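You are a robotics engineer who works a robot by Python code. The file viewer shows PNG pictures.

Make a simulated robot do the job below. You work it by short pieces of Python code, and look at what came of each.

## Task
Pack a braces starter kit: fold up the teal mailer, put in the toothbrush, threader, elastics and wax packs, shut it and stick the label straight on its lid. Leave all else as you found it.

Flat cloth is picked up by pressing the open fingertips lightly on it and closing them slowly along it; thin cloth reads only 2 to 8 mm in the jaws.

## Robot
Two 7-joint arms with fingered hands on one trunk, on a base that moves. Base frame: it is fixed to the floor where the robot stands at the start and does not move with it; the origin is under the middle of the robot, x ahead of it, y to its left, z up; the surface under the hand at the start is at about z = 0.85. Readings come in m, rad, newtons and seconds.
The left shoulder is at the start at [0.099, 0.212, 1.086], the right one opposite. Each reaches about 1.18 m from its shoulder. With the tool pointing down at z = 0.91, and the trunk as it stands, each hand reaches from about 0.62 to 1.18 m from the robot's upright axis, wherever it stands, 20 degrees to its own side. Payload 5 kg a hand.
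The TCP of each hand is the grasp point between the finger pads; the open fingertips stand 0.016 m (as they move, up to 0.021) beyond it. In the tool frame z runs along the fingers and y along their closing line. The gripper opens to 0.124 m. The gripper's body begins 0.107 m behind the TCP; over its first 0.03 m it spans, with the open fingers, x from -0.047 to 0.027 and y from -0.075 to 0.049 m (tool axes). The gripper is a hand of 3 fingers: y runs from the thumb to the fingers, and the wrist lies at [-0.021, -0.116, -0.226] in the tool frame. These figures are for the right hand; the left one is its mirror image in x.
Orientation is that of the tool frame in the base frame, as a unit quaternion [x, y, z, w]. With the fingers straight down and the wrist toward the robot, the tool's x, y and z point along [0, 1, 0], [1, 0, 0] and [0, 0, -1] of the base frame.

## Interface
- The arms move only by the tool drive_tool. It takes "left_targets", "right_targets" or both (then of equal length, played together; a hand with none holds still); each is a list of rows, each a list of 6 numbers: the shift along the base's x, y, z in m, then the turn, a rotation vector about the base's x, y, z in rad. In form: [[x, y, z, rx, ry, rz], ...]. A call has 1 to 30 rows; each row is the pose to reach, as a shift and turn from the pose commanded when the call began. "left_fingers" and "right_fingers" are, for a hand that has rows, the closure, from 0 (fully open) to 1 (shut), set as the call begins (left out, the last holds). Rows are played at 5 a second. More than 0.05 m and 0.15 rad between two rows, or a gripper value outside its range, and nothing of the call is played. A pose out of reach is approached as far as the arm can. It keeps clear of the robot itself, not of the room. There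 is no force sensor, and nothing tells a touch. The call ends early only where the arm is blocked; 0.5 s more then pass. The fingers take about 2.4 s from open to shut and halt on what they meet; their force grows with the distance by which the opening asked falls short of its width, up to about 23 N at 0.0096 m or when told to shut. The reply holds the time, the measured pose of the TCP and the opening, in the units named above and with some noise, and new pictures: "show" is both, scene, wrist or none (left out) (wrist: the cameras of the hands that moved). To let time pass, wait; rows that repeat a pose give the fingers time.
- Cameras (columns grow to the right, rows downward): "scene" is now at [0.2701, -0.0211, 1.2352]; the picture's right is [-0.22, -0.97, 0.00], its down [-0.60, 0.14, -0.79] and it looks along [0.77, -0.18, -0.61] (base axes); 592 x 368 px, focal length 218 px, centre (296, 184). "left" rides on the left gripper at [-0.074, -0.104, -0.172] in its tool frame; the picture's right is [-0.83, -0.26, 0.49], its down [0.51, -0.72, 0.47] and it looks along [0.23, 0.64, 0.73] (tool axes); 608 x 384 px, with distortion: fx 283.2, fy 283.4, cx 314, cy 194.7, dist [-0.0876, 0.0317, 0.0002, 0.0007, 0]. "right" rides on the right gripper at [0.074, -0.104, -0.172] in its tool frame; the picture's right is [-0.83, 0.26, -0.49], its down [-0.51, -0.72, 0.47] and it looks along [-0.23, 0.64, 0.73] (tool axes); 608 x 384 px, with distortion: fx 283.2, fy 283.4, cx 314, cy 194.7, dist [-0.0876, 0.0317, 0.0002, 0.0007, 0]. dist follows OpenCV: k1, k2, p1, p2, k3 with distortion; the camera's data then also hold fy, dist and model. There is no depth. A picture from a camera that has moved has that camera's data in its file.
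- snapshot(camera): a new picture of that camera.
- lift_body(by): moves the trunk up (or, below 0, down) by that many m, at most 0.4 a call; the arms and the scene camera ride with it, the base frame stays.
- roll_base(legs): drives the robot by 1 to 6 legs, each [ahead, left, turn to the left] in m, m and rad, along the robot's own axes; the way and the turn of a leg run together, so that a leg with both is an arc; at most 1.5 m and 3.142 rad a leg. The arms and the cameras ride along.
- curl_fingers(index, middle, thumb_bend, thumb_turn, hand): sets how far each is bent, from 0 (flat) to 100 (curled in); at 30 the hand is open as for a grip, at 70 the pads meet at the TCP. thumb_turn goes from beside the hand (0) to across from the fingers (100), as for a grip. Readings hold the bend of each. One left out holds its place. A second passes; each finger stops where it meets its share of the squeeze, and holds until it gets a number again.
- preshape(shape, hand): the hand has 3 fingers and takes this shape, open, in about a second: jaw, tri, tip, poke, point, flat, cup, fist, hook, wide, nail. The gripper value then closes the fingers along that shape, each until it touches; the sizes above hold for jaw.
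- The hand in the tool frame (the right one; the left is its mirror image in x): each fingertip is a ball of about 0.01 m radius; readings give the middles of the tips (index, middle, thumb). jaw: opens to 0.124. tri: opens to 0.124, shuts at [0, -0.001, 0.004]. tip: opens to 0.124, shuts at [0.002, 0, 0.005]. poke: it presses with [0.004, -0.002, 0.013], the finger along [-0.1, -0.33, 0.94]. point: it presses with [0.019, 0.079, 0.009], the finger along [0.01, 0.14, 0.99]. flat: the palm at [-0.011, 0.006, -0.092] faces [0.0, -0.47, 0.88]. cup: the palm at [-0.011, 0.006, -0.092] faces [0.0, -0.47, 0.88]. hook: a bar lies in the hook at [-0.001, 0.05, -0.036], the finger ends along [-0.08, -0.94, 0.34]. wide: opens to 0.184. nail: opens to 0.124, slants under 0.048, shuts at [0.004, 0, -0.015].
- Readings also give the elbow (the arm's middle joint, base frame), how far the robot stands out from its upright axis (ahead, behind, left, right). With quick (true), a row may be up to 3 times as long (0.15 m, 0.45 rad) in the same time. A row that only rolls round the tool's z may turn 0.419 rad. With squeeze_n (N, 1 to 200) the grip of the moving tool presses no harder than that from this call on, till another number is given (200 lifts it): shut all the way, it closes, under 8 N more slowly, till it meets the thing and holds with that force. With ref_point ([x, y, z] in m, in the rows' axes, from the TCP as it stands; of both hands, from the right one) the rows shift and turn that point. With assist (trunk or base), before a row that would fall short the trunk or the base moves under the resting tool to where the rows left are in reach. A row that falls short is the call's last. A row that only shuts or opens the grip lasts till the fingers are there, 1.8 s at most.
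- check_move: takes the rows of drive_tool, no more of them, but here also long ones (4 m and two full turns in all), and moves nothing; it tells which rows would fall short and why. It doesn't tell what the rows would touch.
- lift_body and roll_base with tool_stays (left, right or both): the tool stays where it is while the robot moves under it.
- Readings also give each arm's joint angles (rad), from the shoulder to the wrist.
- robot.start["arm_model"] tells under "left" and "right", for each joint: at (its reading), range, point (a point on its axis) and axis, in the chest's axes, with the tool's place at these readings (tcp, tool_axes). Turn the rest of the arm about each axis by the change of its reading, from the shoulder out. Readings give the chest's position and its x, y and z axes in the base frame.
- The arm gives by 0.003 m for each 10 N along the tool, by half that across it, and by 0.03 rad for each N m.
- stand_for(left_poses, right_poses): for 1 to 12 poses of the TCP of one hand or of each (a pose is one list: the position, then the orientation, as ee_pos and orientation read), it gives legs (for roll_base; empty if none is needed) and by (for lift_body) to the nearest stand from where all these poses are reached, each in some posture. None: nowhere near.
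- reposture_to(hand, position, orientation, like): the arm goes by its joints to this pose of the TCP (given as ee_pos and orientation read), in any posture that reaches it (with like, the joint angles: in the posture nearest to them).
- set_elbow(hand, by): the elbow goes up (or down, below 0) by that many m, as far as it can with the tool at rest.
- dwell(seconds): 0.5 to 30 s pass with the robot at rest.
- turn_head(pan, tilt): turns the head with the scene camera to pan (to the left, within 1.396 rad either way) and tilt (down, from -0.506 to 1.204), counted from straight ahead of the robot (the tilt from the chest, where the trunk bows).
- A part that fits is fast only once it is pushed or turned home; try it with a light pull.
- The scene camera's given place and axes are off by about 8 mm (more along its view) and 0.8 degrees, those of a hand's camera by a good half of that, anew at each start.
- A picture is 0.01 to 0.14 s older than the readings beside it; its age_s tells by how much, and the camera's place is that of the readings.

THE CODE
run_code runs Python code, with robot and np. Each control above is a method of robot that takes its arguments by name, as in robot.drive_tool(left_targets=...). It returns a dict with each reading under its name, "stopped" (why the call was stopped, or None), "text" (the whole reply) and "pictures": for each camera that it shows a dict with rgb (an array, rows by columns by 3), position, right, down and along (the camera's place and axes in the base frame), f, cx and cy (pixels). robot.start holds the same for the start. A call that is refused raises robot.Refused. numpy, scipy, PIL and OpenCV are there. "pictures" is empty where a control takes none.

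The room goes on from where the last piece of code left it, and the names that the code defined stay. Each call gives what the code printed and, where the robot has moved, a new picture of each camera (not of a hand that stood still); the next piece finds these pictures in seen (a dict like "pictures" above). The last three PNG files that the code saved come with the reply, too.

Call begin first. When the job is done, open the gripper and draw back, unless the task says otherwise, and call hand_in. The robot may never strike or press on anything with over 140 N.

Request:
begin()

```text
The code runs in /workdir/runs/start0.
clock: 0.0
left_ee_pos: [0.6887, 0.1119, 1.0139]
left_orientation: [0.706, 0.708, -0.001, 0.0]
left_finger_gap: 0.1237
left_shape: jaw
left_bend: [30.0, 30.0, 30.0, 97.0]
left_fingertips: [[-0.0085, 0.0708, 0.0043], [0.0161, 0.0715, 0.0045], [0.0001, -0.0724, 0.0023]]
left_joint angles: [1.831, 0.616, -0.737, 2.142, 0.915, -2.011, 1.025]
left_elbow: [0.4837, 0.4687, 0.967]
right_ee_pos: [0.663, -0.371, 1.0235]
right_orientation: [0.707, 0.707, -0.001, 0.0]
right_finger_gap: 0.1235
right_shape: jaw
right_bend: [30.0, 30.0, 30.0, 97.0]
right_fingertips: [[0.0093, 0.0713, 0.004], [-0.0163, 0.0718, 0.0054], [0.0001, -0.0718, 0.0022]]
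right_joint angles: [0.394, 2.004, 0.389, 2.129, 1.525, -0.976, 0.84]
right_elbow: [0.1793, -0.6378, 1.2841]
trunk travel left (down, up): [-0.275, 0.288]
robot x, y, heading: [-0.0002, -0.0006, 0.006]
stands out: [0.785, 0.297, 0.562, 0.736]
chest position: [0.082, -0.0001, 1.0987]
chest axes: [[0.8074, 0.0, -0.59], [0.0, 1.0, 0.0], [0.59, 0.0, 0.8074]]
head pan, tilt: [-0.225, 0.661]
at 0 s; pictures: scene, right, left
```

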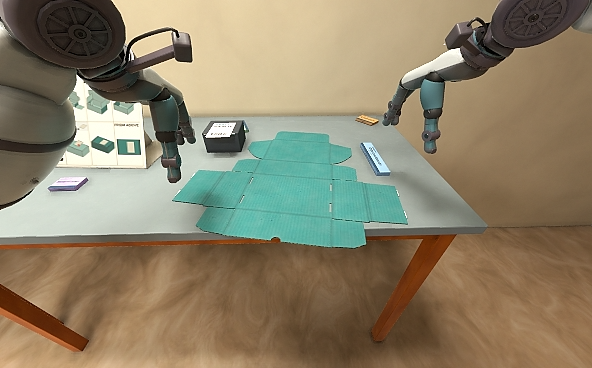

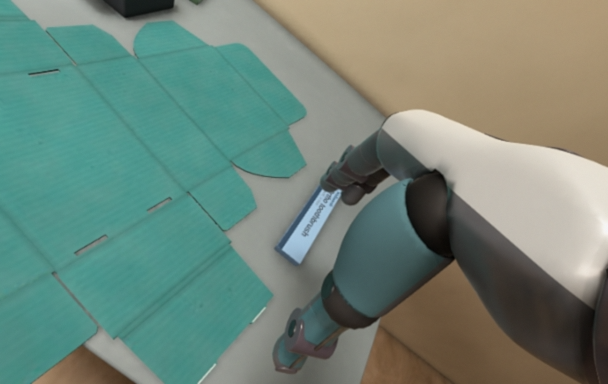

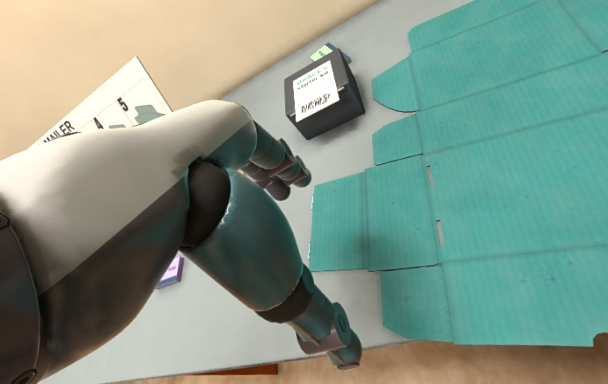

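```python
import json, cv2, time
from PIL import Image
s=robot.start
print(s.keys())
for k,v in s.items():
    if k not in ('pictures','text'): print(k, v)
for k,p in s['pictures'].items():
    print(k,{a:b for a,b in p.items() if a!='rgb'})
def save(img,name,scale=1,crop=None):
    if crop: 
        x0,y0,x1,y1=crop; img=img[y0:y1,x0:x1]
    im=cv2.resize(img,None,fx=scale,fy=scale,interpolation=cv2.INTER_CUBIC)
    Image.fromarray(im).save(name)
save(s['pictures']['scene']['rgb'],'a.png',3,(0,60,520,280))
```

```text
dict_keys(['stopped', 'text', 'clock', 'left_ee_pos', 'left_orientation', 'left_finger_gap', 'left_shape', 'left_bend', 'left_fingertips', 'left_joint angles', 'left_elbow', 'right_ee_pos', 'right_orientation', 'right_finger_gap', 'right_shape', 'right_bend', 'right_fingertips', 'right_joint angles', 'right_elbow', 'trunk travel left (down, up)', 'robot x, y, heading', 'stands out', 'chest position', 'chest axes', 'head pan, tilt', 'pictures', 'arm_model'])
stopped None
clock 0.0
left_ee_pos [0.6887, 0.1119, 1.0139]
left_orientation [0.706, 0.708, -0.001, 0.0]
left_finger_gap 0.1237
left_shape jaw
left_bend [30.0, 30.0, 30.0, 97.0]
left_fingertips [[-0.0085, 0.0708, 0.0043], [0.0161, 0.0715, 0.0045], [0.0001, -0.0724, 0.0023]]
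left_joint angles [1.831, 0.616, -0.737, 2.142, 0.915, -2.011, 1.025]
left_elbow [0.4837, 0.4687, 0.967]
right_ee_pos [0.663, -0.371, 1.0235]
right_orientation [0.707, 0.707, -0.001, 0.0]
right_finger_gap 0.1235
right_shape jaw
right_bend [30.0, 30.0, 30.0, 97.0]
right_fingertips [[0.0093, 0.0713, 0.004], [-0.0163, 0.0718, 0.0054], [0.0001, -0.0718, 0.0022]]
right_joint angles [0.394, 2.004, 0.389, 2.129, 1.525, -0.976, 0.84]
right_elbow [0.1793, -0.6378, 1.2841]
trunk travel left (down, up) [-0.275, 0.288]
robot x, y, heading [-0.0002, -0.0006, 0.006]
stands out [0.785, 0.297, 0.562, 0.736]
chest position [0.082, -0.0001, 1.0987]
chest axes [[0.8074, 0.0, -0.59], [0.0, 1.0, 0.0], [0.59, 0.0, 0.8074]]
head pan, tilt [-0.225, 0.661]
arm_model {'left': {'at': [1.83102, 0.61628, -0.7367, 2.14204, 0.91543, -2.0101, 1.02521], 'range': [[-1.15192, 2.96706], [-0.40143, 2.56563], [-2.56563, 2.56563], [0.03491, 2.51327], [-2.86234, 2.86234], [-2.00713, 2.00713], [-3.00197, 3.00197]], 'point': [[0.02, 0.1279, 0.0], [0.02, 0.2117, 0.0], [0.1332, 0.2947, 0.0301], [0.4039, 0.4686, 0.1297], [0.393, 0.3661, 0.2328], [0.3116, 0.1337, 0.4048], [0.3643, 0.1337, 0.3889]], 'axis': [[0.0, -1.0, 0.0], [-0.2573, 0.0, 0.9663], [-0.7885, -0.578, -0.21], [0.5866, -0.6044, -0.539], [0.2709, 0.7737, -0.5727], [-0.2476, -0.5189, -0.8182], [-0.9571, -0.0001, 0.2896]], 'slides': [False, False, False, False, False, False, False], 'tcp': [0.5382, 0.1124, 0.2911], 'tool_axes': [[-0.0001, 1.0, 0.0], [0.8073, 0.0001, 0.5901], [0.5901, 0.0, -0.8073]]}, 'right': {'at': [0.3941, 2.00294, 0.39008, 2.13, 1.52612, -0.97512, 0.84003], 'range': [[-1.15192, 2.96706], [-0.40143, 2.56563], [-2.56563, 2.56563], [0.03491, 2.51327], [-2.86234, 2.86234], [-2.00713, 2.00713], [-3.00197, 3.00197]], 'point': [[0.02, -0.128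, 0.0], [0.02, -0.2117, 0.0], [-0.0031, -0.3421, 0.0555], [-0.0311, -0.6404, 0.2092], [0.0763, -0.5779, 0.2856], [0.2855, -0.3927, 0.3955], [0.3381, -0.3927, 0.3796]], 'axis': [[0.0, -1.0, 0.0], [-0.9233, 0.0, -0.3841], [-0.1609, -0.9081, 0.3867], [-0.6736, 0.3874, 0.6294], [0.6968, 0.6167, 0.3662], [0.216, -0.6673, 0.7128], [0.9571, 0.0004, -0.2896]], 'slides': [False, False, False, False, False, False, False], 'tcp': [0.512, -0.3713, 0.2818], 'tool_axes': [[-0.0004, 1.0, -0.0002], [0.8073, 0.0005, 0.5901], [0.5901, 0.0001, -0.8073]]}}
scene {'position': array([ 0.2701, -0.0211,  1.2352]), 'right': array([-0.2231, -0.9748,  0.    ]), 'down': array([-0.5994,  0.1372, -0.7886]), 'along': array([ 0.7687, -0.176 , -0.6149]), 'f': 218.0, 'cx': 296.0, 'cy': 184.0, 'age_s': 0.106}
right {'position': array([ 0.5565, -0.2987,  1.1939]), 'right': array([ 0.2608, -0.8302,  0.4926]), 'down': array([-0.7206, -0.5071, -0.473 ]), 'along': array([ 0.6424, -0.2316, -0.7305]), 'f': 283.2, 'cx': 314.0, 'cy': 194.7, 'fy': 283.4, 'dist': array([-0.0876,  0.0317,  0.0002,  0.0007,  0.    ]), 'model': 'radial', 'age_s': 0.117}
left {'position': array([0.5845, 0.039 , 1.1877]), 'right': array([-0.2603, -0.8301, -0.4931]), 'down': array([-0.7221,  0.5064, -0.4713]), 'along': array([ 0.641 ,  0.2334, -0.7312]), 'f': 283.2, 'cx': 314.0, 'cy': 194.7, 'fy': 283.4, 'dist': array([-0.0876,  0.0317,  0.0002,  0.0007,  0.    ]), 'model': 'radial', 'age_s': 0.102}
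at 0 s; pictures: a.png
```

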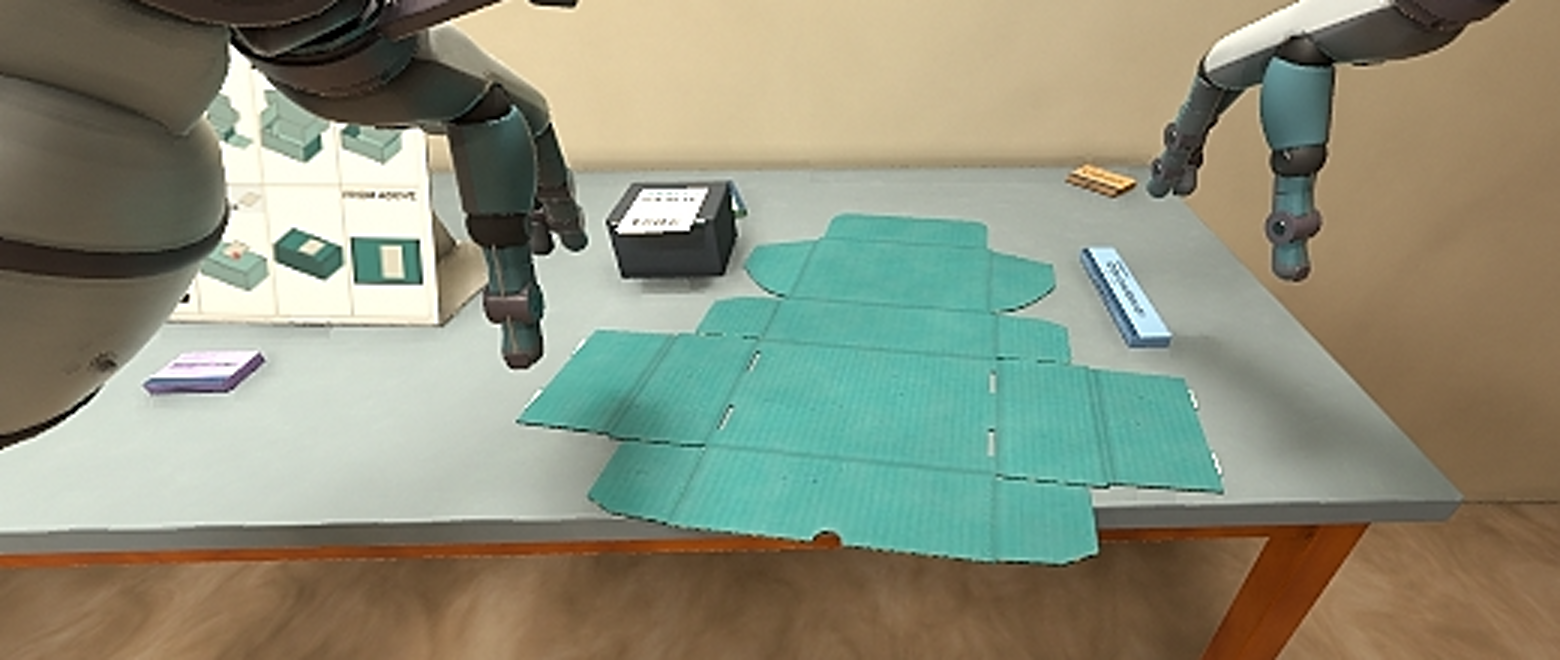

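```python
helpers = r'''
import numpy as np, cv2, time
from PIL import Image
from scipy.spatial.transform import Rotation as Rot, Slerp
np.set_printoptions(precision=4,suppress=True,linewidth=160)
def save(img,name,scale=1,crop=None):
    if crop:
        x0,y0,x1,y1=crop; img=img[y0:y1,x0:x1]
    im=cv2.resize(img,None,fx=scale,fy=scale,interpolation=cv2.INTER_CUBIC)
    Image.fromarray(im).save(name)
def Kd(p):
    K=np.array([[p['f'],0,p['cx']],[0,p.get('fy',p['f']),p['cy']],[0,0,1.]])
    d=np.array(p.get('dist',np.zeros(5)),float)
    return K,d
def Rc(p):
    M=np.array([p['right'],p['down'],p['along']]).T
    u,_,vt=np.linalg.svd(M); return u@vt
def ray(p,uv):
    K,d=Kd(p)
    n=cv2.undistortPointsIter(np.array([[uv]],float),K,d,None,None,(3,50,1e-9))[0,0]
    v=Rc(p)@np.array([n[0],n[1],1.]); return np.array(p['position']),v/np.linalg.norm(v)
def onz(p,uv,z):
    o,v=ray(p,uv); return o+v*(z-o[2])/v[2]
def onplane(p,uv,pt,n):
    o,v=ray(p,uv); return o+v*np.dot(np.array(pt)-o,n)/np.dot(v,n)
def proj(p,P):
    K,d=Kd(p); P=np.atleast_2d(P).astype(float)
    c=(P-np.array(p['position']))@Rc(p)
    uv,_=cv2.projectPoints(c,np.zeros(3),np.zeros(3),K,d); uv=uv[:,0]
    bad=(c[:,2]<0.01)|(np.hypot(c[:,0],c[:,1])>2.2*np.abs(c[:,2])); uv[bad]=-1e4
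    return uv
def tri(obs):
    A=np.zeros((3,3));b=np.zeros(3);rs=[]
    for p,uv in obs:
        o,v=ray(p,uv);M=np.eye(3)-np.outer(v,v);A+=M;b+=M@o;rs.append((o,M))
    X=np.linalg.solve(A,b); return X,[round(float(np.linalg.norm(M@(X-o))),4) for o,M in rs]
def ortho(p,z,xr,yr,res=0.0005,grid=0.05):
    xs=np.arange(xr[1],xr[0],-res); ys=np.arange(yr[1],yr[0],-res)
    X,Y=np.meshgrid(xs,ys,indexing='ij'); P=np.stack([X.ravel(),Y.ravel(),np.full(X.size,z)],1)
    K,d=Kd(p); c=(P-np.array(p['position']))@Rc(p)
    x=c[:,0]/c[:,2];y=c[:,1]/c[:,2];r2=x*x+y*y
    f=1+d[0]*r2+d[1]*r2*r2
    u=K[0,0]*(x*f+2*d[2]*x*y+d[3]*(r2+2*x*x))+K[0,2]; v=K[1,1]*(y*f+d[2]*(r2+2*y*y)+2*d[3]*x*y)+K[1,2]
    u[c[:,2]<0.01]=-100
    im=cv2.remap(p['rgb'],u.reshape(X.shape).astype(np.float32),v.reshape(X.shape).astype(np.float32),cv2.INTER_CUBIC)
    if grid:
        im=im.copy(); ov=im.copy()
        for gx in np.arange(np.ceil(xr[0]/grid)*grid,xr[1],grid):
            r=int(round((xr[1]-gx)/res)); cv2.line(ov,(0,r),(im.shape[1],r),(255,0,0),1); cv2.putText(im,'%.2f'%gx,(2,r-2),0,0.4,(255,255,0),1);cv2.putText(ov,'%.2f'%gx,(2,r-2),0,0.4,(255,255,0),1)
        for gy in np.arange(np.ceil(yr[0]/grid)*grid,yr[1],grid):
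            cc=int(round((yr[1]-gy)/res)); cv2.line(ov,(cc,0),(cc,im.shape[0]),(255,0,0),1); cv2.putText(im,'%.2f'%gy,(cc+2,12),0,0.4,(255,255,0),1);cv2.putText(ov,'%.2f'%gy,(cc+2,12),0,0.4,(255,255,0),1)
        im=cv2.addWeighted(im,0.65,ov,0.35,0)
    return im
'''
open('helpers.py','w').write(helpers); exec(helpers)
P0=robot.start['pictures']
r=robot.turn_head(pan=0.45,tilt=0.55)
print(r['text'])
```

```text
clock: 1.4
left_ee_pos: [0.6887, 0.1119, 1.0139]
left_orientation: [0.706, 0.708, -0.001, 0.0]
left_finger_gap: 0.1237
left_shape: jaw
left_bend: [30.0, 30.0, 30.0, 97.0]
left_fingertips: [[-0.0085, 0.0708, 0.0043], [0.0161, 0.0715, 0.0045], [0.0001, -0.0724, 0.0023]]
left_joint angles: [1.831, 0.616, -0.737, 2.142, 0.915, -2.011, 1.025]
left_elbow: [0.4837, 0.4687, 0.967]
right_ee_pos: [0.663, -0.371, 1.0235]
right_orientation: [0.707, 0.707, -0.001, 0.0]
right_finger_gap: 0.1236
right_shape: jaw
right_bend: [30.0, 30.0, 30.0, 97.0]
right_fingertips: [[0.0093, 0.0713, 0.004], [-0.0163, 0.0718, 0.0054], [0.0001, -0.0718, 0.0022]]
right_joint angles: [0.394, 2.004, 0.389, 2.129, 1.525, -0.976, 0.84]
right_elbow: [0.1793, -0.6378, 1.2841]
trunk travel left (down, up): [-0.275, 0.288]
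robot x, y, heading: [-0.0002, -0.0006, 0.006]
stands out: [0.785, 0.297, 0.562, 0.736]
chest position: [0.082, -0.0001, 1.0987]
chest axes: [[0.8074, 0.0, -0.59], [0.0, 1.0, 0.0], [0.59, 0.0, 0.8074]]
head pan, tilt: [0.45, 0.548]
at 1 s; pictures: scene
```

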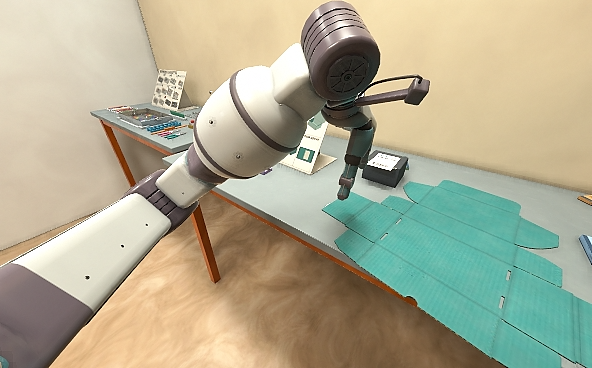

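```python
h2 = r'''
ST={}
def upd(r):
    for k,v in r.items():
        if k not in('pictures',): ST[k]=v
    return r
def meas(h):
    return np.array(ST[h+'_ee_pos']),Rot.from_quat(ST[h+'_orientation'])
CMD={}
def sync(h=None):
    for hh in ([h] if h else ['left','right']): CMD[hh]=meas(hh)
def Rax(z,y):
    z=np.array(z,float);z/=np.linalg.norm(z);y=np.array(y,float);y=y-z*np.dot(y,z);y/=np.linalg.norm(y)
    return Rot.from_matrix(np.array([np.cross(y,z),y,z]).T)
RD=Rax([0,0,-1],[1,0,0])
def Rz(d): return Rot.from_euler('z',d,degrees=True)
def Ry(d): return Rot.from_euler('y',d,degrees=True)
def Rx(d): return Rot.from_euler('x',d,degrees=True)
def brief(hs=('left','right')):
    for h in hs:
        p,R=meas(h); M=R.as_matrix()
        e=(p-CMD[h][0]); er=(R*CMD[h][1].inv()).as_rotvec()
        print(h,'p',p,'z',M[:,2].round(3),'y',M[:,1].round(3),'gap',ST[h+'_finger_gap'],'err',e,np.round(er,3),'\n    q',ST[h+'_joint angles'],'elb',ST[h+'_elbow'],'bend',ST[h+'_bend'])
def tips(h):
    p,R=meas(h); return p+R.apply(np.array(ST[h+'_fingertips']))
def interp(a,b,n):
    rv=(b[1]*a[1].inv()).as_rotvec()
    return [(a[0]+(b[0]-a[0])*(i/n),Rot.from_rotvec(rv*i/n)*a[1]) for i in range(1,n+1)]
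def nsteps(a,b,dl,da):
    return int(max(1,np.ceil(np.linalg.norm(b[0]-a[0])/dl-1e-6),np.ceil((b[1]*a[1].inv()).magnitude()/da-1e-6)))
def rows_of(h,poses,base=None):
    p0,R0=base or CMD[h]
    return [[float(x) for x in np.r_[p-p0,(R*R0.inv()).as_rotvec()]] for p,R in poses]
def play(L=None,R=None,lf=None,rf=None,show=None,verbose=True,**kw):
    n=len(L if L is not None else R); r=None
    for i in range(0,n,30):
        a=dict(kw)
        if L is not None:
            a['left_targets']=rows_of('left',L[i:i+30])
            if lf is not None and i==0: a['left_fingers']=lf
        if R is not None:
            a['right_targets']=rows_of('right',R[i:i+30])
            if rf is not None and i==0: a['right_fingers']=rf
        if show and i+30>=n: a['show']=show
        r=upd(robot.drive_tool(**a))
        if L is not None: CMD['left']=L[i:i+30][-1]
        if R is not None: CMD['right']=R[i:i+30][-1]
        if r['stopped']:
            print('STOPPED:',r['stopped']); print(r['text'][:900])
            if L is not None: sync('left')
            if R is not None: sync('right')
            break
    return r
def mk(h,t):
    if t is None: return None
    if isinstance(t,tuple): return (np.array(t[0],float) if t[0] is not None else CMD[h][0], t[1] if t[1] is not None else CMD[h][1])
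    return (np.array(t,float),CMD[h][1])
def go(L=None,R=None,dl=0.03,da=0.12,**kw):
    L=mk('left',L);R=mk('right',R); n=1
    if L is not None: n=max(n,nsteps(CMD['left'],L,dl,da))
    if R is not None: n=max(n,nsteps(CMD['right'],R,dl,da))
    return play(interp(CMD['left'],L,n) if L is not None else None,interp(CMD['right'],R,n) if R is not None else None,**kw)
def go1(h,t,**kw):
    return go(**{('L' if h=='left' else 'R'):t},**kw)
def play1(h,ps,**kw):
    return play(**{('L' if h=='left' else 'R'):ps},**kw)
def chk(h,poses):
    r=robot.check_move(**{h+'_targets':rows_of(h,poses)}); return r['text']
CAMT={'left':(np.array([-0.074,-0.104,-0.172]),np.array([[-0.83,-0.26,0.49],[0.51,-0.72,0.47],[0.23,0.64,0.73]]).T),
      'right':(np.array([0.074,-0.104,-0.172]),np.array([[-0.83,0.26,-0.49],[-0.51,-0.72,0.47],[-0.23,0.64,0.73]]).T)}
def snap(c):
    r=robot.snapshot(camera=c); return r['pictures'][c]
'''
open('h2.py','w').write(h2); exec(h2)
upd(r); sync(); brief()
ps=P0['scene']
for n,uv in dict(cardR=(147,168),purple=(68,186),disp=(225,152),orange=(367,122),tb1=(366,145),tb2=(383,174),tblFR=(487,225),tblBR=(385,116),tblFL=(0,237),
   bFL=(236,209),bFR=(331,217),bBL=(253,173),bBR=(332,179)).items(): print(n,onz(ps,uv,0.85))
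save(ortho(ps,0.85,(0.40,1.2),(-0.6,0.6),res=0.001),'a.png')
```

```text
left p [0.6887 0.1119 1.0139] z [-0.001 -0.001 -1.   ] y [ 1.     0.003 -0.001] gap 0.1237 err [0. 0. 0.] [0. 0. 0.] 
    q [1.831, 0.616, -0.737, 2.142, 0.915, -2.011, 1.025] elb [0.4837, 0.4687, 0.967] bend [30.0, 30.0, 30.0, 97.0]
right p [ 0.663  -0.371   1.0235] z [-0.001 -0.001 -1.   ] y [ 1.    -0.    -0.001] gap 0.1236 err [0. 0. 0.] [0. 0. 0.] 
    q [0.394, 2.004, 0.389, 2.129, 1.525, -0.976, 0.84] elb [0.1793, -0.6378, 1.2841] bend [30.0, 30.0, 30.0, 97.0]
cardR [0.9376 0.311  0.85  ]
purple [0.8871 0.5019 0.85  ]
disp [0.9873 0.0726 0.85  ]
orange [ 1.1246 -0.5462  0.85  ]
tb1 [ 0.924  -0.4386  0.85  ]
tb2 [ 0.7408 -0.4013  0.85  ]
tblFR [ 0.5025 -0.5279  0.85  ]
tblBR [ 1.1729 -0.6651  0.85  ]
tblFL [0.7123 0.5428 0.85  ]
bFL [0.6859 0.0379 0.85  ]
bFR [ 0.607  -0.1846  0.85  ]
bBL [ 0.8347 -0.0148  0.85  ]
bBR [ 0.7513 -0.2406  0.85  ]
at 1 s; pictures: a.png
```

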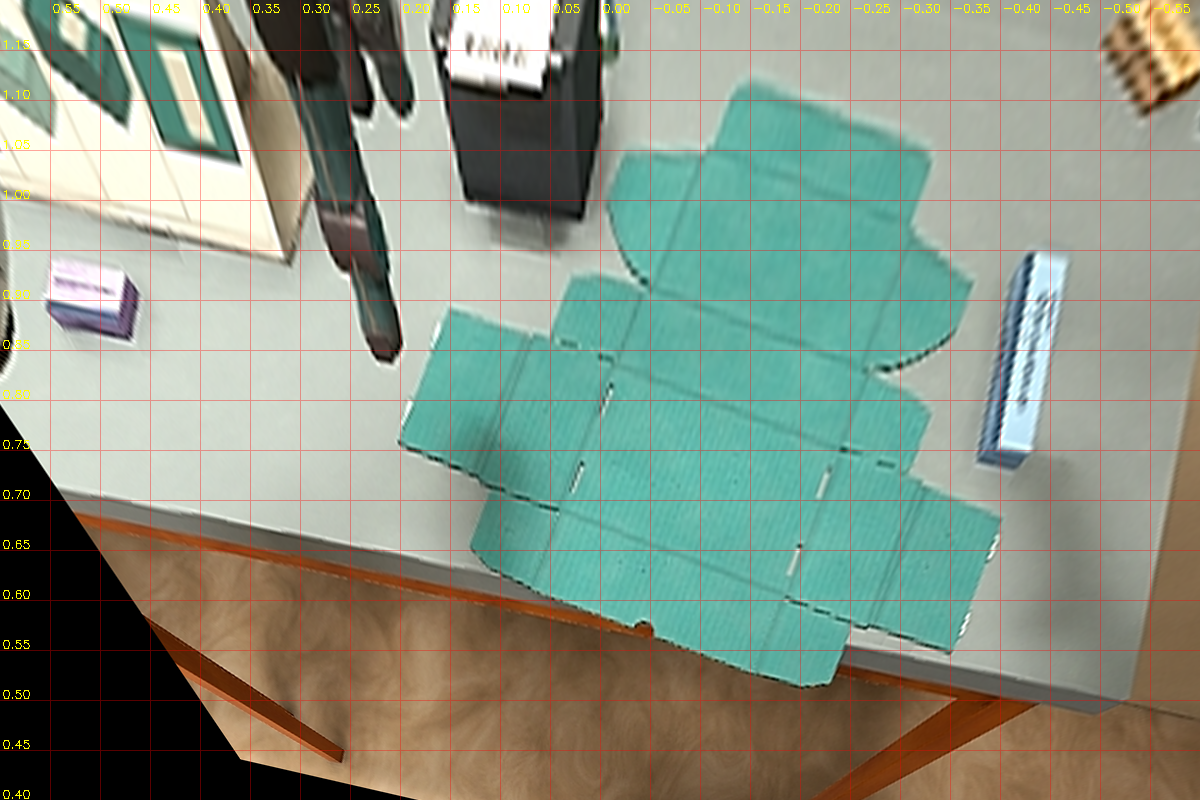

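```python
def campose(h,Rt,target,dist,uv):
    t,M=CAMT[h]; v=np.array([(uv[0]-314)/283.,(uv[1]-195)/283.,1]);v/=np.linalg.norm(v)
    d=Rt.apply(M@v); c=np.array(target)-d*dist
    return c-Rt.apply(t),c,d
Rt=Rz(0)*Ry(-40)*RD
p,c,d=campose('left',Rt,[1.0,0.46,0.96],0.36,(420,150)); print(p,c,d)
print(p+Rt.apply([[0,0.08,0.015],[0,-0.08,0.015]]))
print(chk('left',[(CMD['left'][0]+[0,0.05,0.08],CMD['left'][1]),(p,Rt)]))
```

```text
[0.8426 0.588  0.9685] [0.6524 0.514  1.0334] [ 0.9657 -0.15   -0.2039]
[[0.9135 0.588  1.0084]
 [0.791  0.588  0.9056]]
every row is in reach
left fingertips at the last pose, as now bent (base frame): [[0.9, 0.579, 1.013], [0.901, 0.604, 1.012], [0.789, 0.589, 0.922]]
at 1 s; pictures: scene
```

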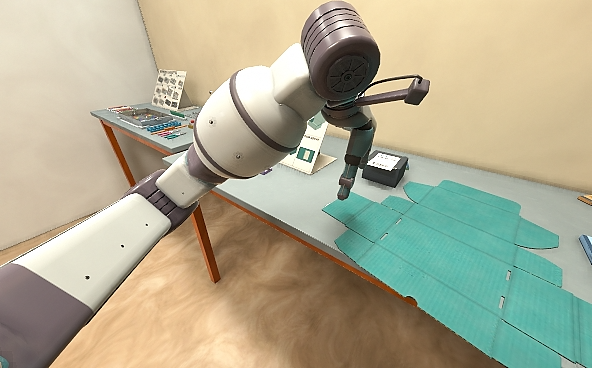

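```python
go(L=CMD['left'][0]+[0,0.05,0.08])
Rt=Ry(-32)*RD
p,c,d=campose('left',Rt,[1.0,0.46,0.96],0.36,(420,150)); print(p,c,d)
go(L=(p,Rt)); brief(['left'])
pl=snap('left'); save(pl['rgb'],'a.png',2.5)
```

```text
[0.8453 0.588  0.9903] [0.666  0.514  1.0811] [ 0.9279 -0.15   -0.3364]
left p [0.8442 0.588  0.9879] z [ 0.533  0.003 -0.846] y [0.846 0.001 0.533] gap 0.1238 err [-0.0011 -0.     -0.0024] [ 0.002 -0.003  0.002] 
    q [1.618, 1.421, -0.843, 1.7, 1.073, -0.574, 0.457] elb [0.1925, 0.6806, 1.0491] bend [30.0, 30.0, 30.0, 97.0]
at 7 s; pictures: scene, left, a.png
```

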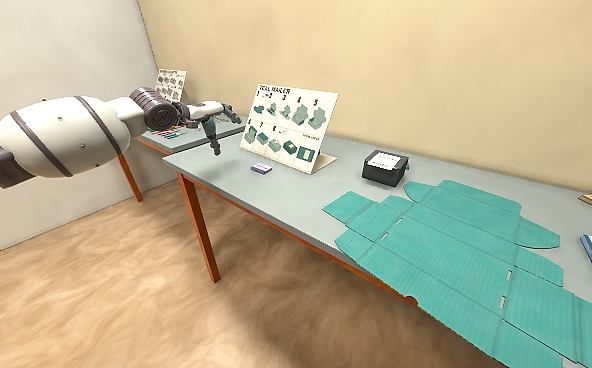

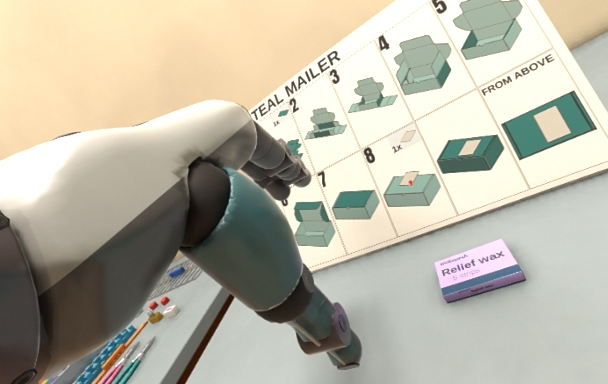

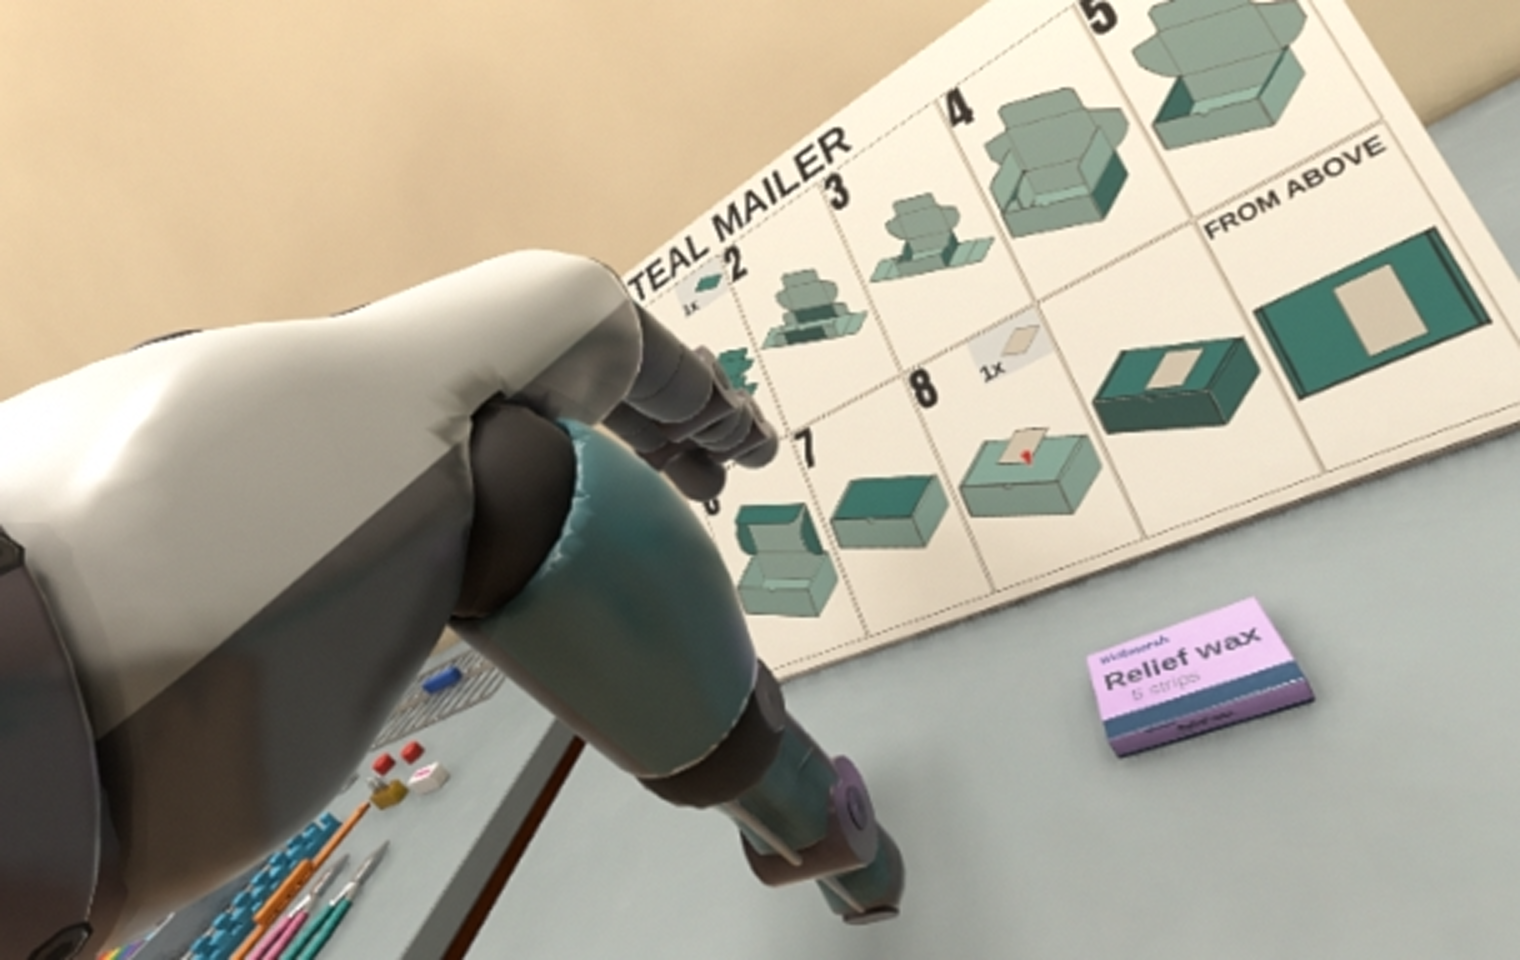

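```python
pl1=pl; ps1=seen['scene']
print(tri([(pl1,(386,43)),(ps1,(299,101))]),tri([(pl1,(370,157)),(ps1,(277,131))]))
print(onz(ps1,(311,174),0.85),onz(ps1,(240,149),0.85))
go(L=([0.90,0.72,1.06],Rz(-5)*Ry(-35)*RD)); brief(['left'])
pl=snap('left'); save(pl['rgb'],'a.png',4,(250,0,608,300))
```

```text
(array([1.0729, 0.4201, 1.0791]), [0.0005, 0.0005]) (array([1.0541, 0.5139, 0.9585]), [0.006, 0.006])
[0.938 0.305 0.85 ] [1.0186 0.6998 0.85  ]
left p [0.8989 0.7242 1.0592] z [ 0.57  -0.053 -0.82 ] y [ 0.816 -0.074  0.573] gap 0.1238 err [-0.0011  0.0042 -0.0008] [-0.001  0.001 -0.004] 
    q [1.78, 1.241, -0.726, 1.173, 1.663, -0.714, -0.396] elb [0.2712, 0.6594, 1.0366] bend [30.0, 30.0, 30.0, 97.0]
at 8 s; pictures: scene, left, a.png
```

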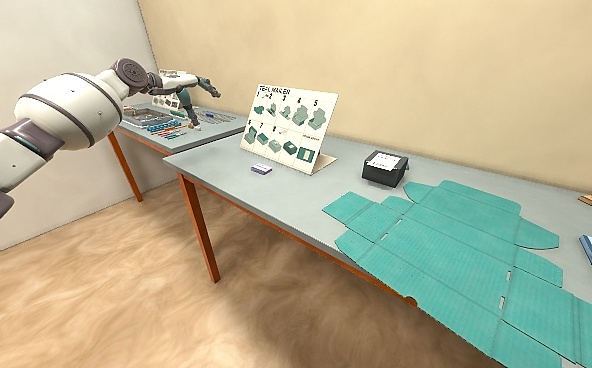

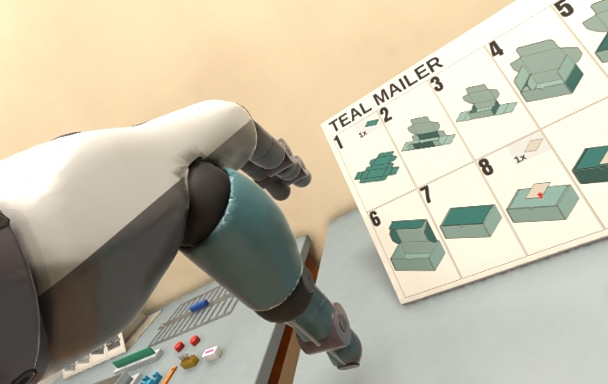

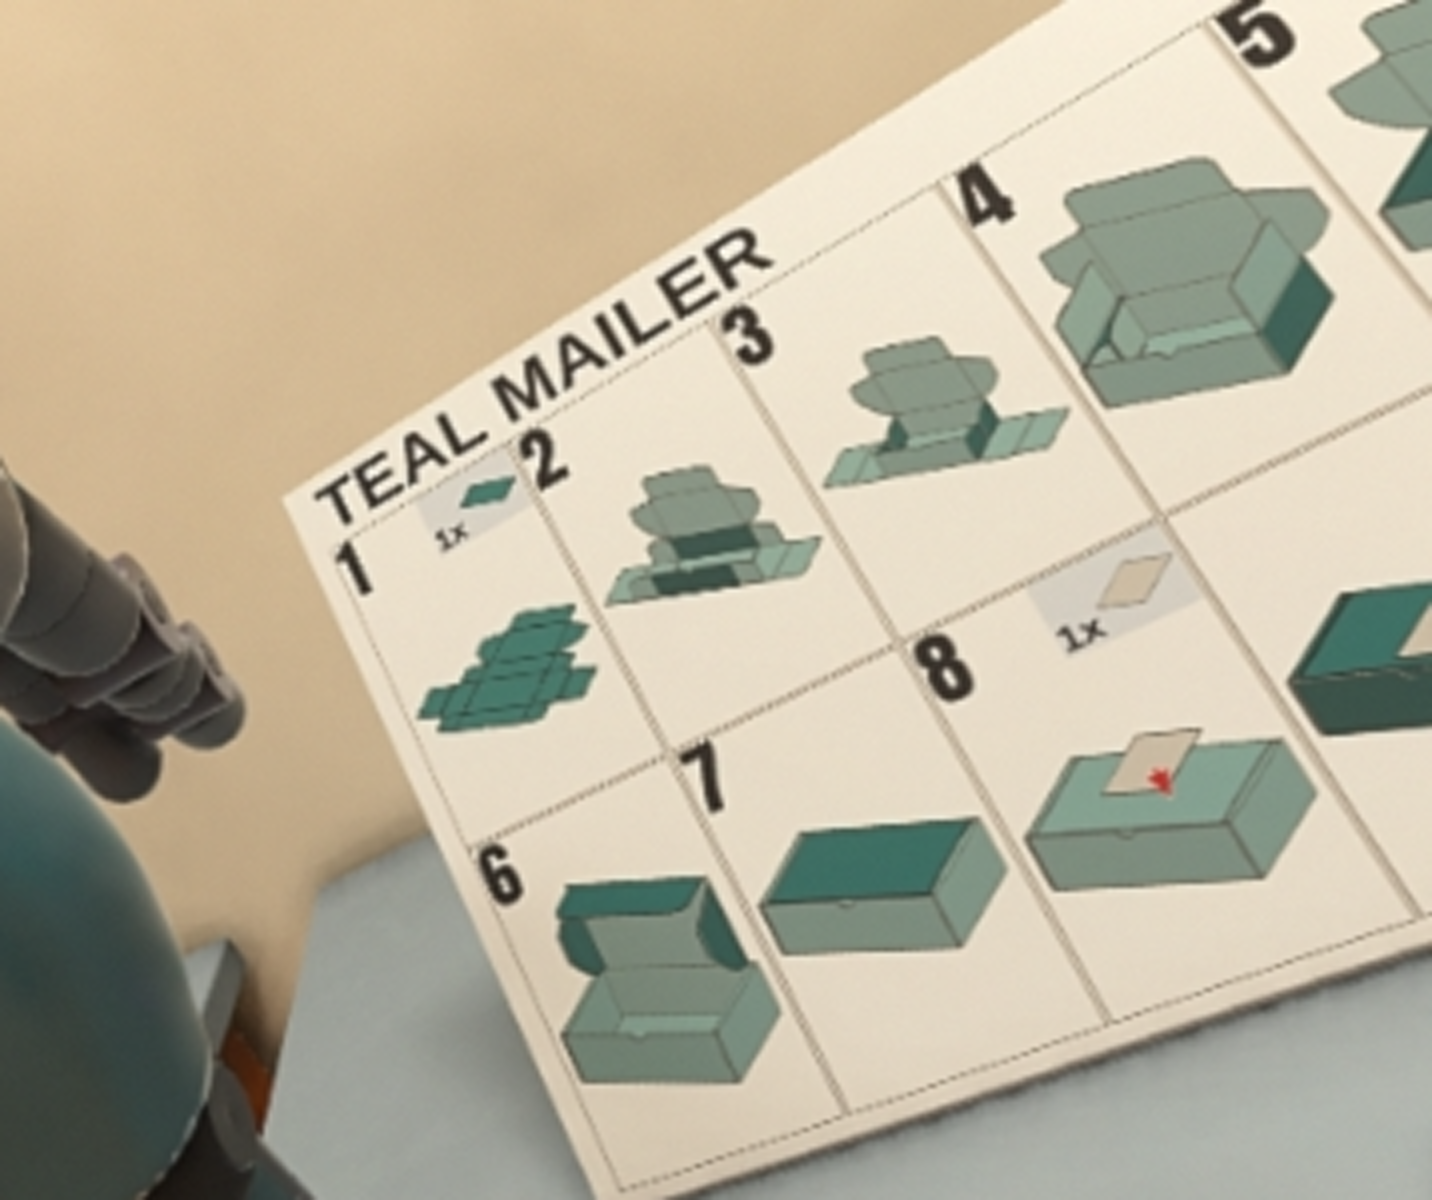

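```python
go(L=([0.80,0.55,1.12],Ry(-20)*RD))
go(L=([0.80,0.25,1.12],Ry(-10)*RD))
go(L=([0.98,0.17,1.10],Ry(0)*RD)); brief(['left'])
r=upd(robot.turn_head(pan=-0.2,tilt=0.65))
pl=snap('left'); save(pl['rgb'],'a.png',4,(250,50,608,384))
```

```text
left p [0.9798 0.1702 1.0999] z [ 0.003 -0.003 -1.   ] y [ 1.    -0.006  0.003] gap 0.1239 err [-0.0002  0.0002 -0.0001] [-0.003 -0.003 -0.006] 
    q [2.225, 0.482, -1.047, 1.192, 1.0, -1.538, 0.569] elb [0.5322, 0.4077, 1.1204] bend [30.0, 30.0, 30.0, 97.0]
at 17 s; pictures: scene, left, a.png
```

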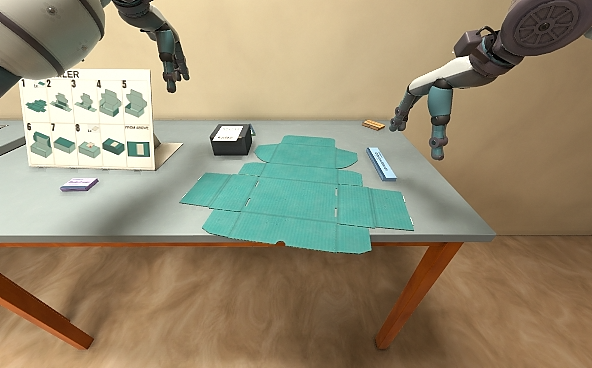

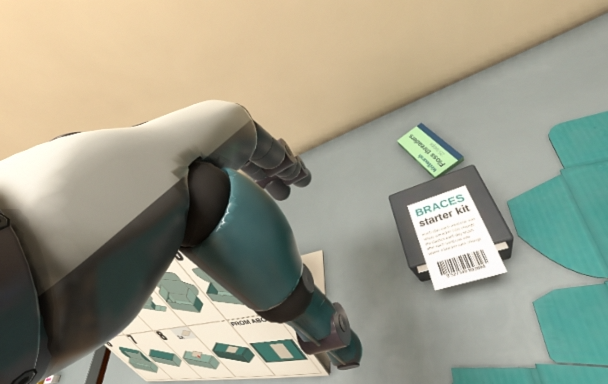

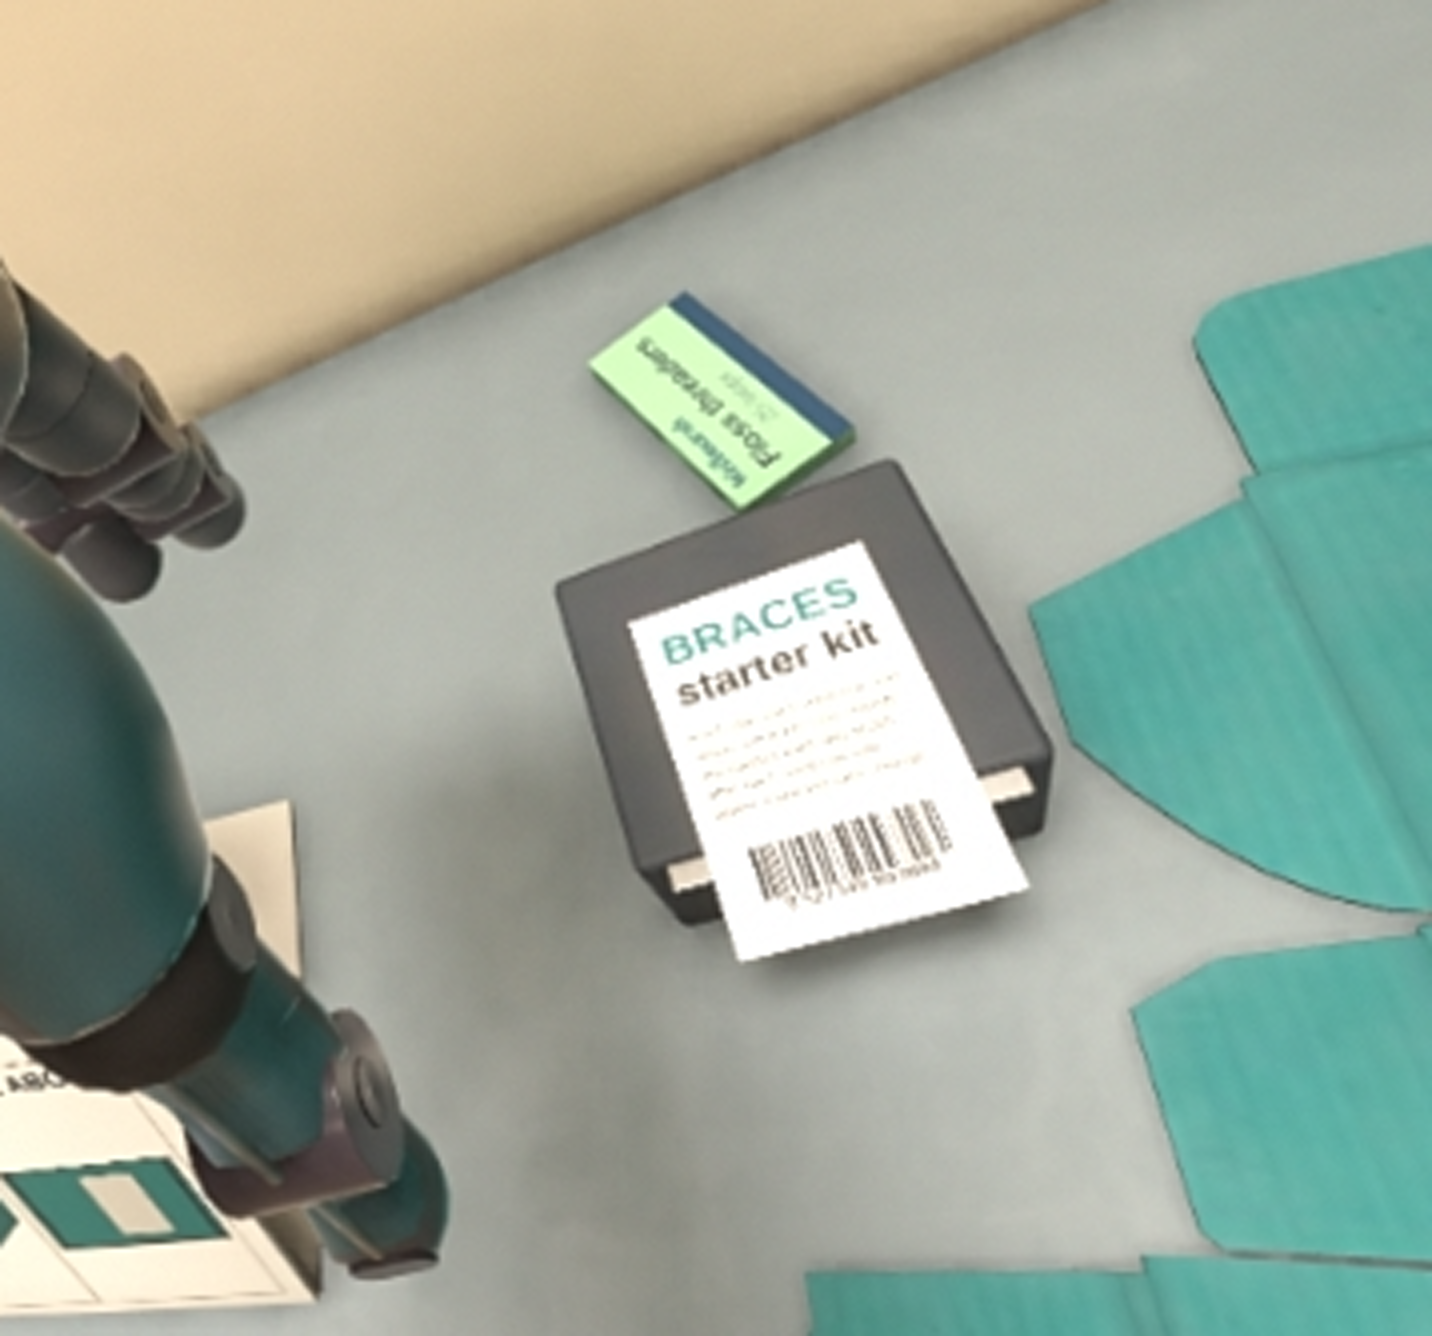

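```python
CAL=[('left',pl1),('left',pl),('left',P0['left']),('right',P0['right']),('scene',P0['scene']),('scene',ps1),('scene',seen['scene'])]
go(L=([0.75,0.25,1.10],RD),R=([0.72,-0.33,1.10],RD))
r=upd(robot.roll_base(legs=[[0.03,0.15,0.0],[0,0,-0.345]])); sync(); brief()
print(r['text'][-500:])
r=upd(robot.turn_head(pan=0.0,tilt=0.7))
```

```text
left p [0.8184 0.147  1.1014] z [ 0.002  0.001 -1.   ] y [ 0.945 -0.328  0.001] gap 0.1239 err [0. 0. 0.] [0. 0. 0.] 
    q [2.131, 0.908, -0.927, 1.916, 1.187, -1.744, 0.827] elb [0.6073, 0.5564, 1.0846] bend [30.0, 30.0, 30.0, 97.0]
right p [ 0.6026 -0.39    1.1016] z [ 0.  0. -1.] y [ 0.946 -0.325  0.   ] gap 0.1236 err [0. 0. 0.] [0. 0. 0.] 
    q [0.288, 2.203, 0.541, 1.955, 1.716, -0.958, 0.794] elb [0.0574, -0.4751, 1.3539] bend [30.0, 30.0, 30.0, 97.0]
t_fingertips: [[0.0093, 0.0713, 0.004], [-0.0163, 0.0718, 0.0054], [0.0001, -0.0718, 0.0022]]
right_joint angles: [0.288, 2.203, 0.541, 1.955, 1.716, -0.958, 0.794]
right_elbow: [0.0574, -0.4751, 1.3539]
trunk travel left (down, up): [-0.275, 0.289]
robot x, y, heading: [0.0289, 0.1535, -0.328]
stands out: [0.845, 0.297, 0.667, 0.683]
chest position: [0.11, 0.1278, 1.0983]
chest axes: [[0.7635, -0.2621, -0.5902], [0.324, 0.9461, -0.001], [0.5586, -0.1904, 0.8073]]
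head pan, tilt: [-0.199, 0.649]
at 24 s; pictures: scene, right, left
```

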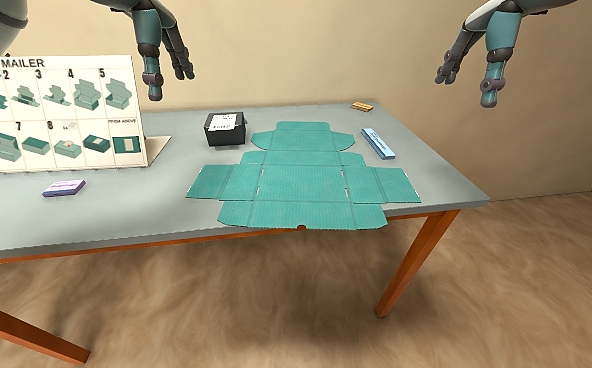

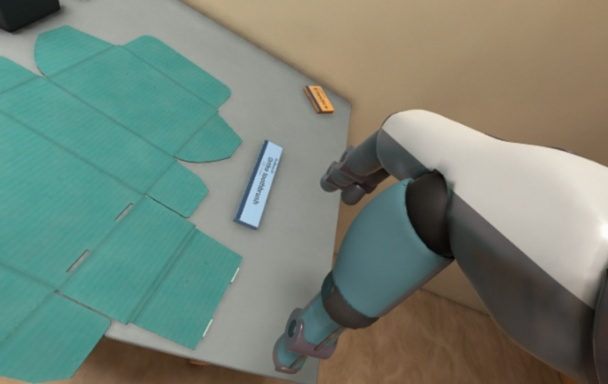

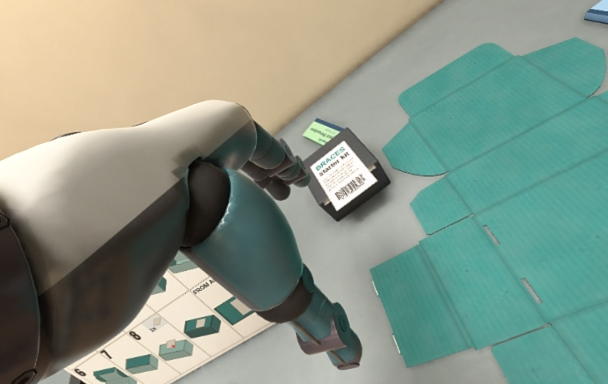

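```python
CAL+= [(k,seen[k]) for k in ('left','right','scene')]
YAW=-19.5; O=np.array([0.72,-0.10,0.85])
def W(a,l,z): return O+Rz(YAW).apply([a,l,z])
def WR(R): return Rz(YAW)*R
def toW(p): return Rz(-YAW).apply(np.array(p)-O)
views=[((0.02,0.20,0.16),0,0),((0.12,0.16,0.12),-25,0),((0.0,0.14,0.12),-10,-25),((0.20,0.14,0.18),20,-10),((-0.02,0.25,0.10),-35,-20)]
CALT=[]
for (a,l,z),yaw,pit in views:
    Lp=(W(a,l,z),WR(Rz(yaw)*Ry(pit)*RD)); Rp=(W(a,-l,z),WR(Rz(-yaw)*Ry(pit)*RD))
    t1=chk('left',[Lp]);t2=chk('right',[Rp]); print(t1[:80],t2[:80])
    if t1.startswith('every') and t2.startswith('every'):
        r=go(L=Lp,R=Rp)
        if r['stopped']: break
        upd(robot.dwell(seconds=0.5))
        for k in('left','right'): 
            q=snap(k); CAL.append((k,q)); CALT.append((k,q,meas(k)))
brief()
ims=[c[1]['rgb'] for c in CALT]
save(np.vstack([np.hstack(ims[i:i+2]) for i in range(0,len(ims),2)]),'a.png',1)
```

```text
every row is in reach
left fingertips at the last pose, as now bent (base frame) every row is in reach
right fingertips at the last pose, as now bent (base frame
every row is in reach
left fingertips at the last pose, as now bent (base frame) every row is in reach
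right fingertips at the last pose, as now bent (base frame
every row is in reach
left fingertips at the last pose, as now bent (base frame) every row is in reach
right fingertips at the last pose, as now bent (base frame
every row is in reach
left fingertips at the last pose, as now bent (base frame) every row is in reach
right fingertips at the last pose, as now bent (base frame
every row is in reach
left fingertips at the last pose, as now bent (base frame) every row is in reach
right fingertips at the last pose, as now bent (base frame
left p [0.7873 0.1397 0.9495] z [ 0.201 -0.279 -0.939] y [ 0.543 -0.766  0.344] gap 0.1239 err [ 0.0027 -0.0026 -0.0005] [-0.    -0.003 -0.002] 
    q [1.63, 1.223, -0.834, 2.14, 1.274, -0.862, 0.278] elb [0.4972, 0.6839, 1.0095] bend [30.0, 30.0, 30.0, 97.0]
right p [ 0.6175 -0.3332  0.9496] z [ 0.336  0.088 -0.938] y [0.903 0.252 0.348] gap 0.1237 err [-0.0002 -0.0042 -0.0004] [-0.003 -0.007 -0.001] 
    q [-0.436, 1.799, 1.082, 2.135, 1.398, -0.539, 0.318] elb [0.0263, -0.556, 1.143] bend [30.0, 30.0, 30.0, 97.0]
at 37 s; pictures: scene, right, left, a.png
```

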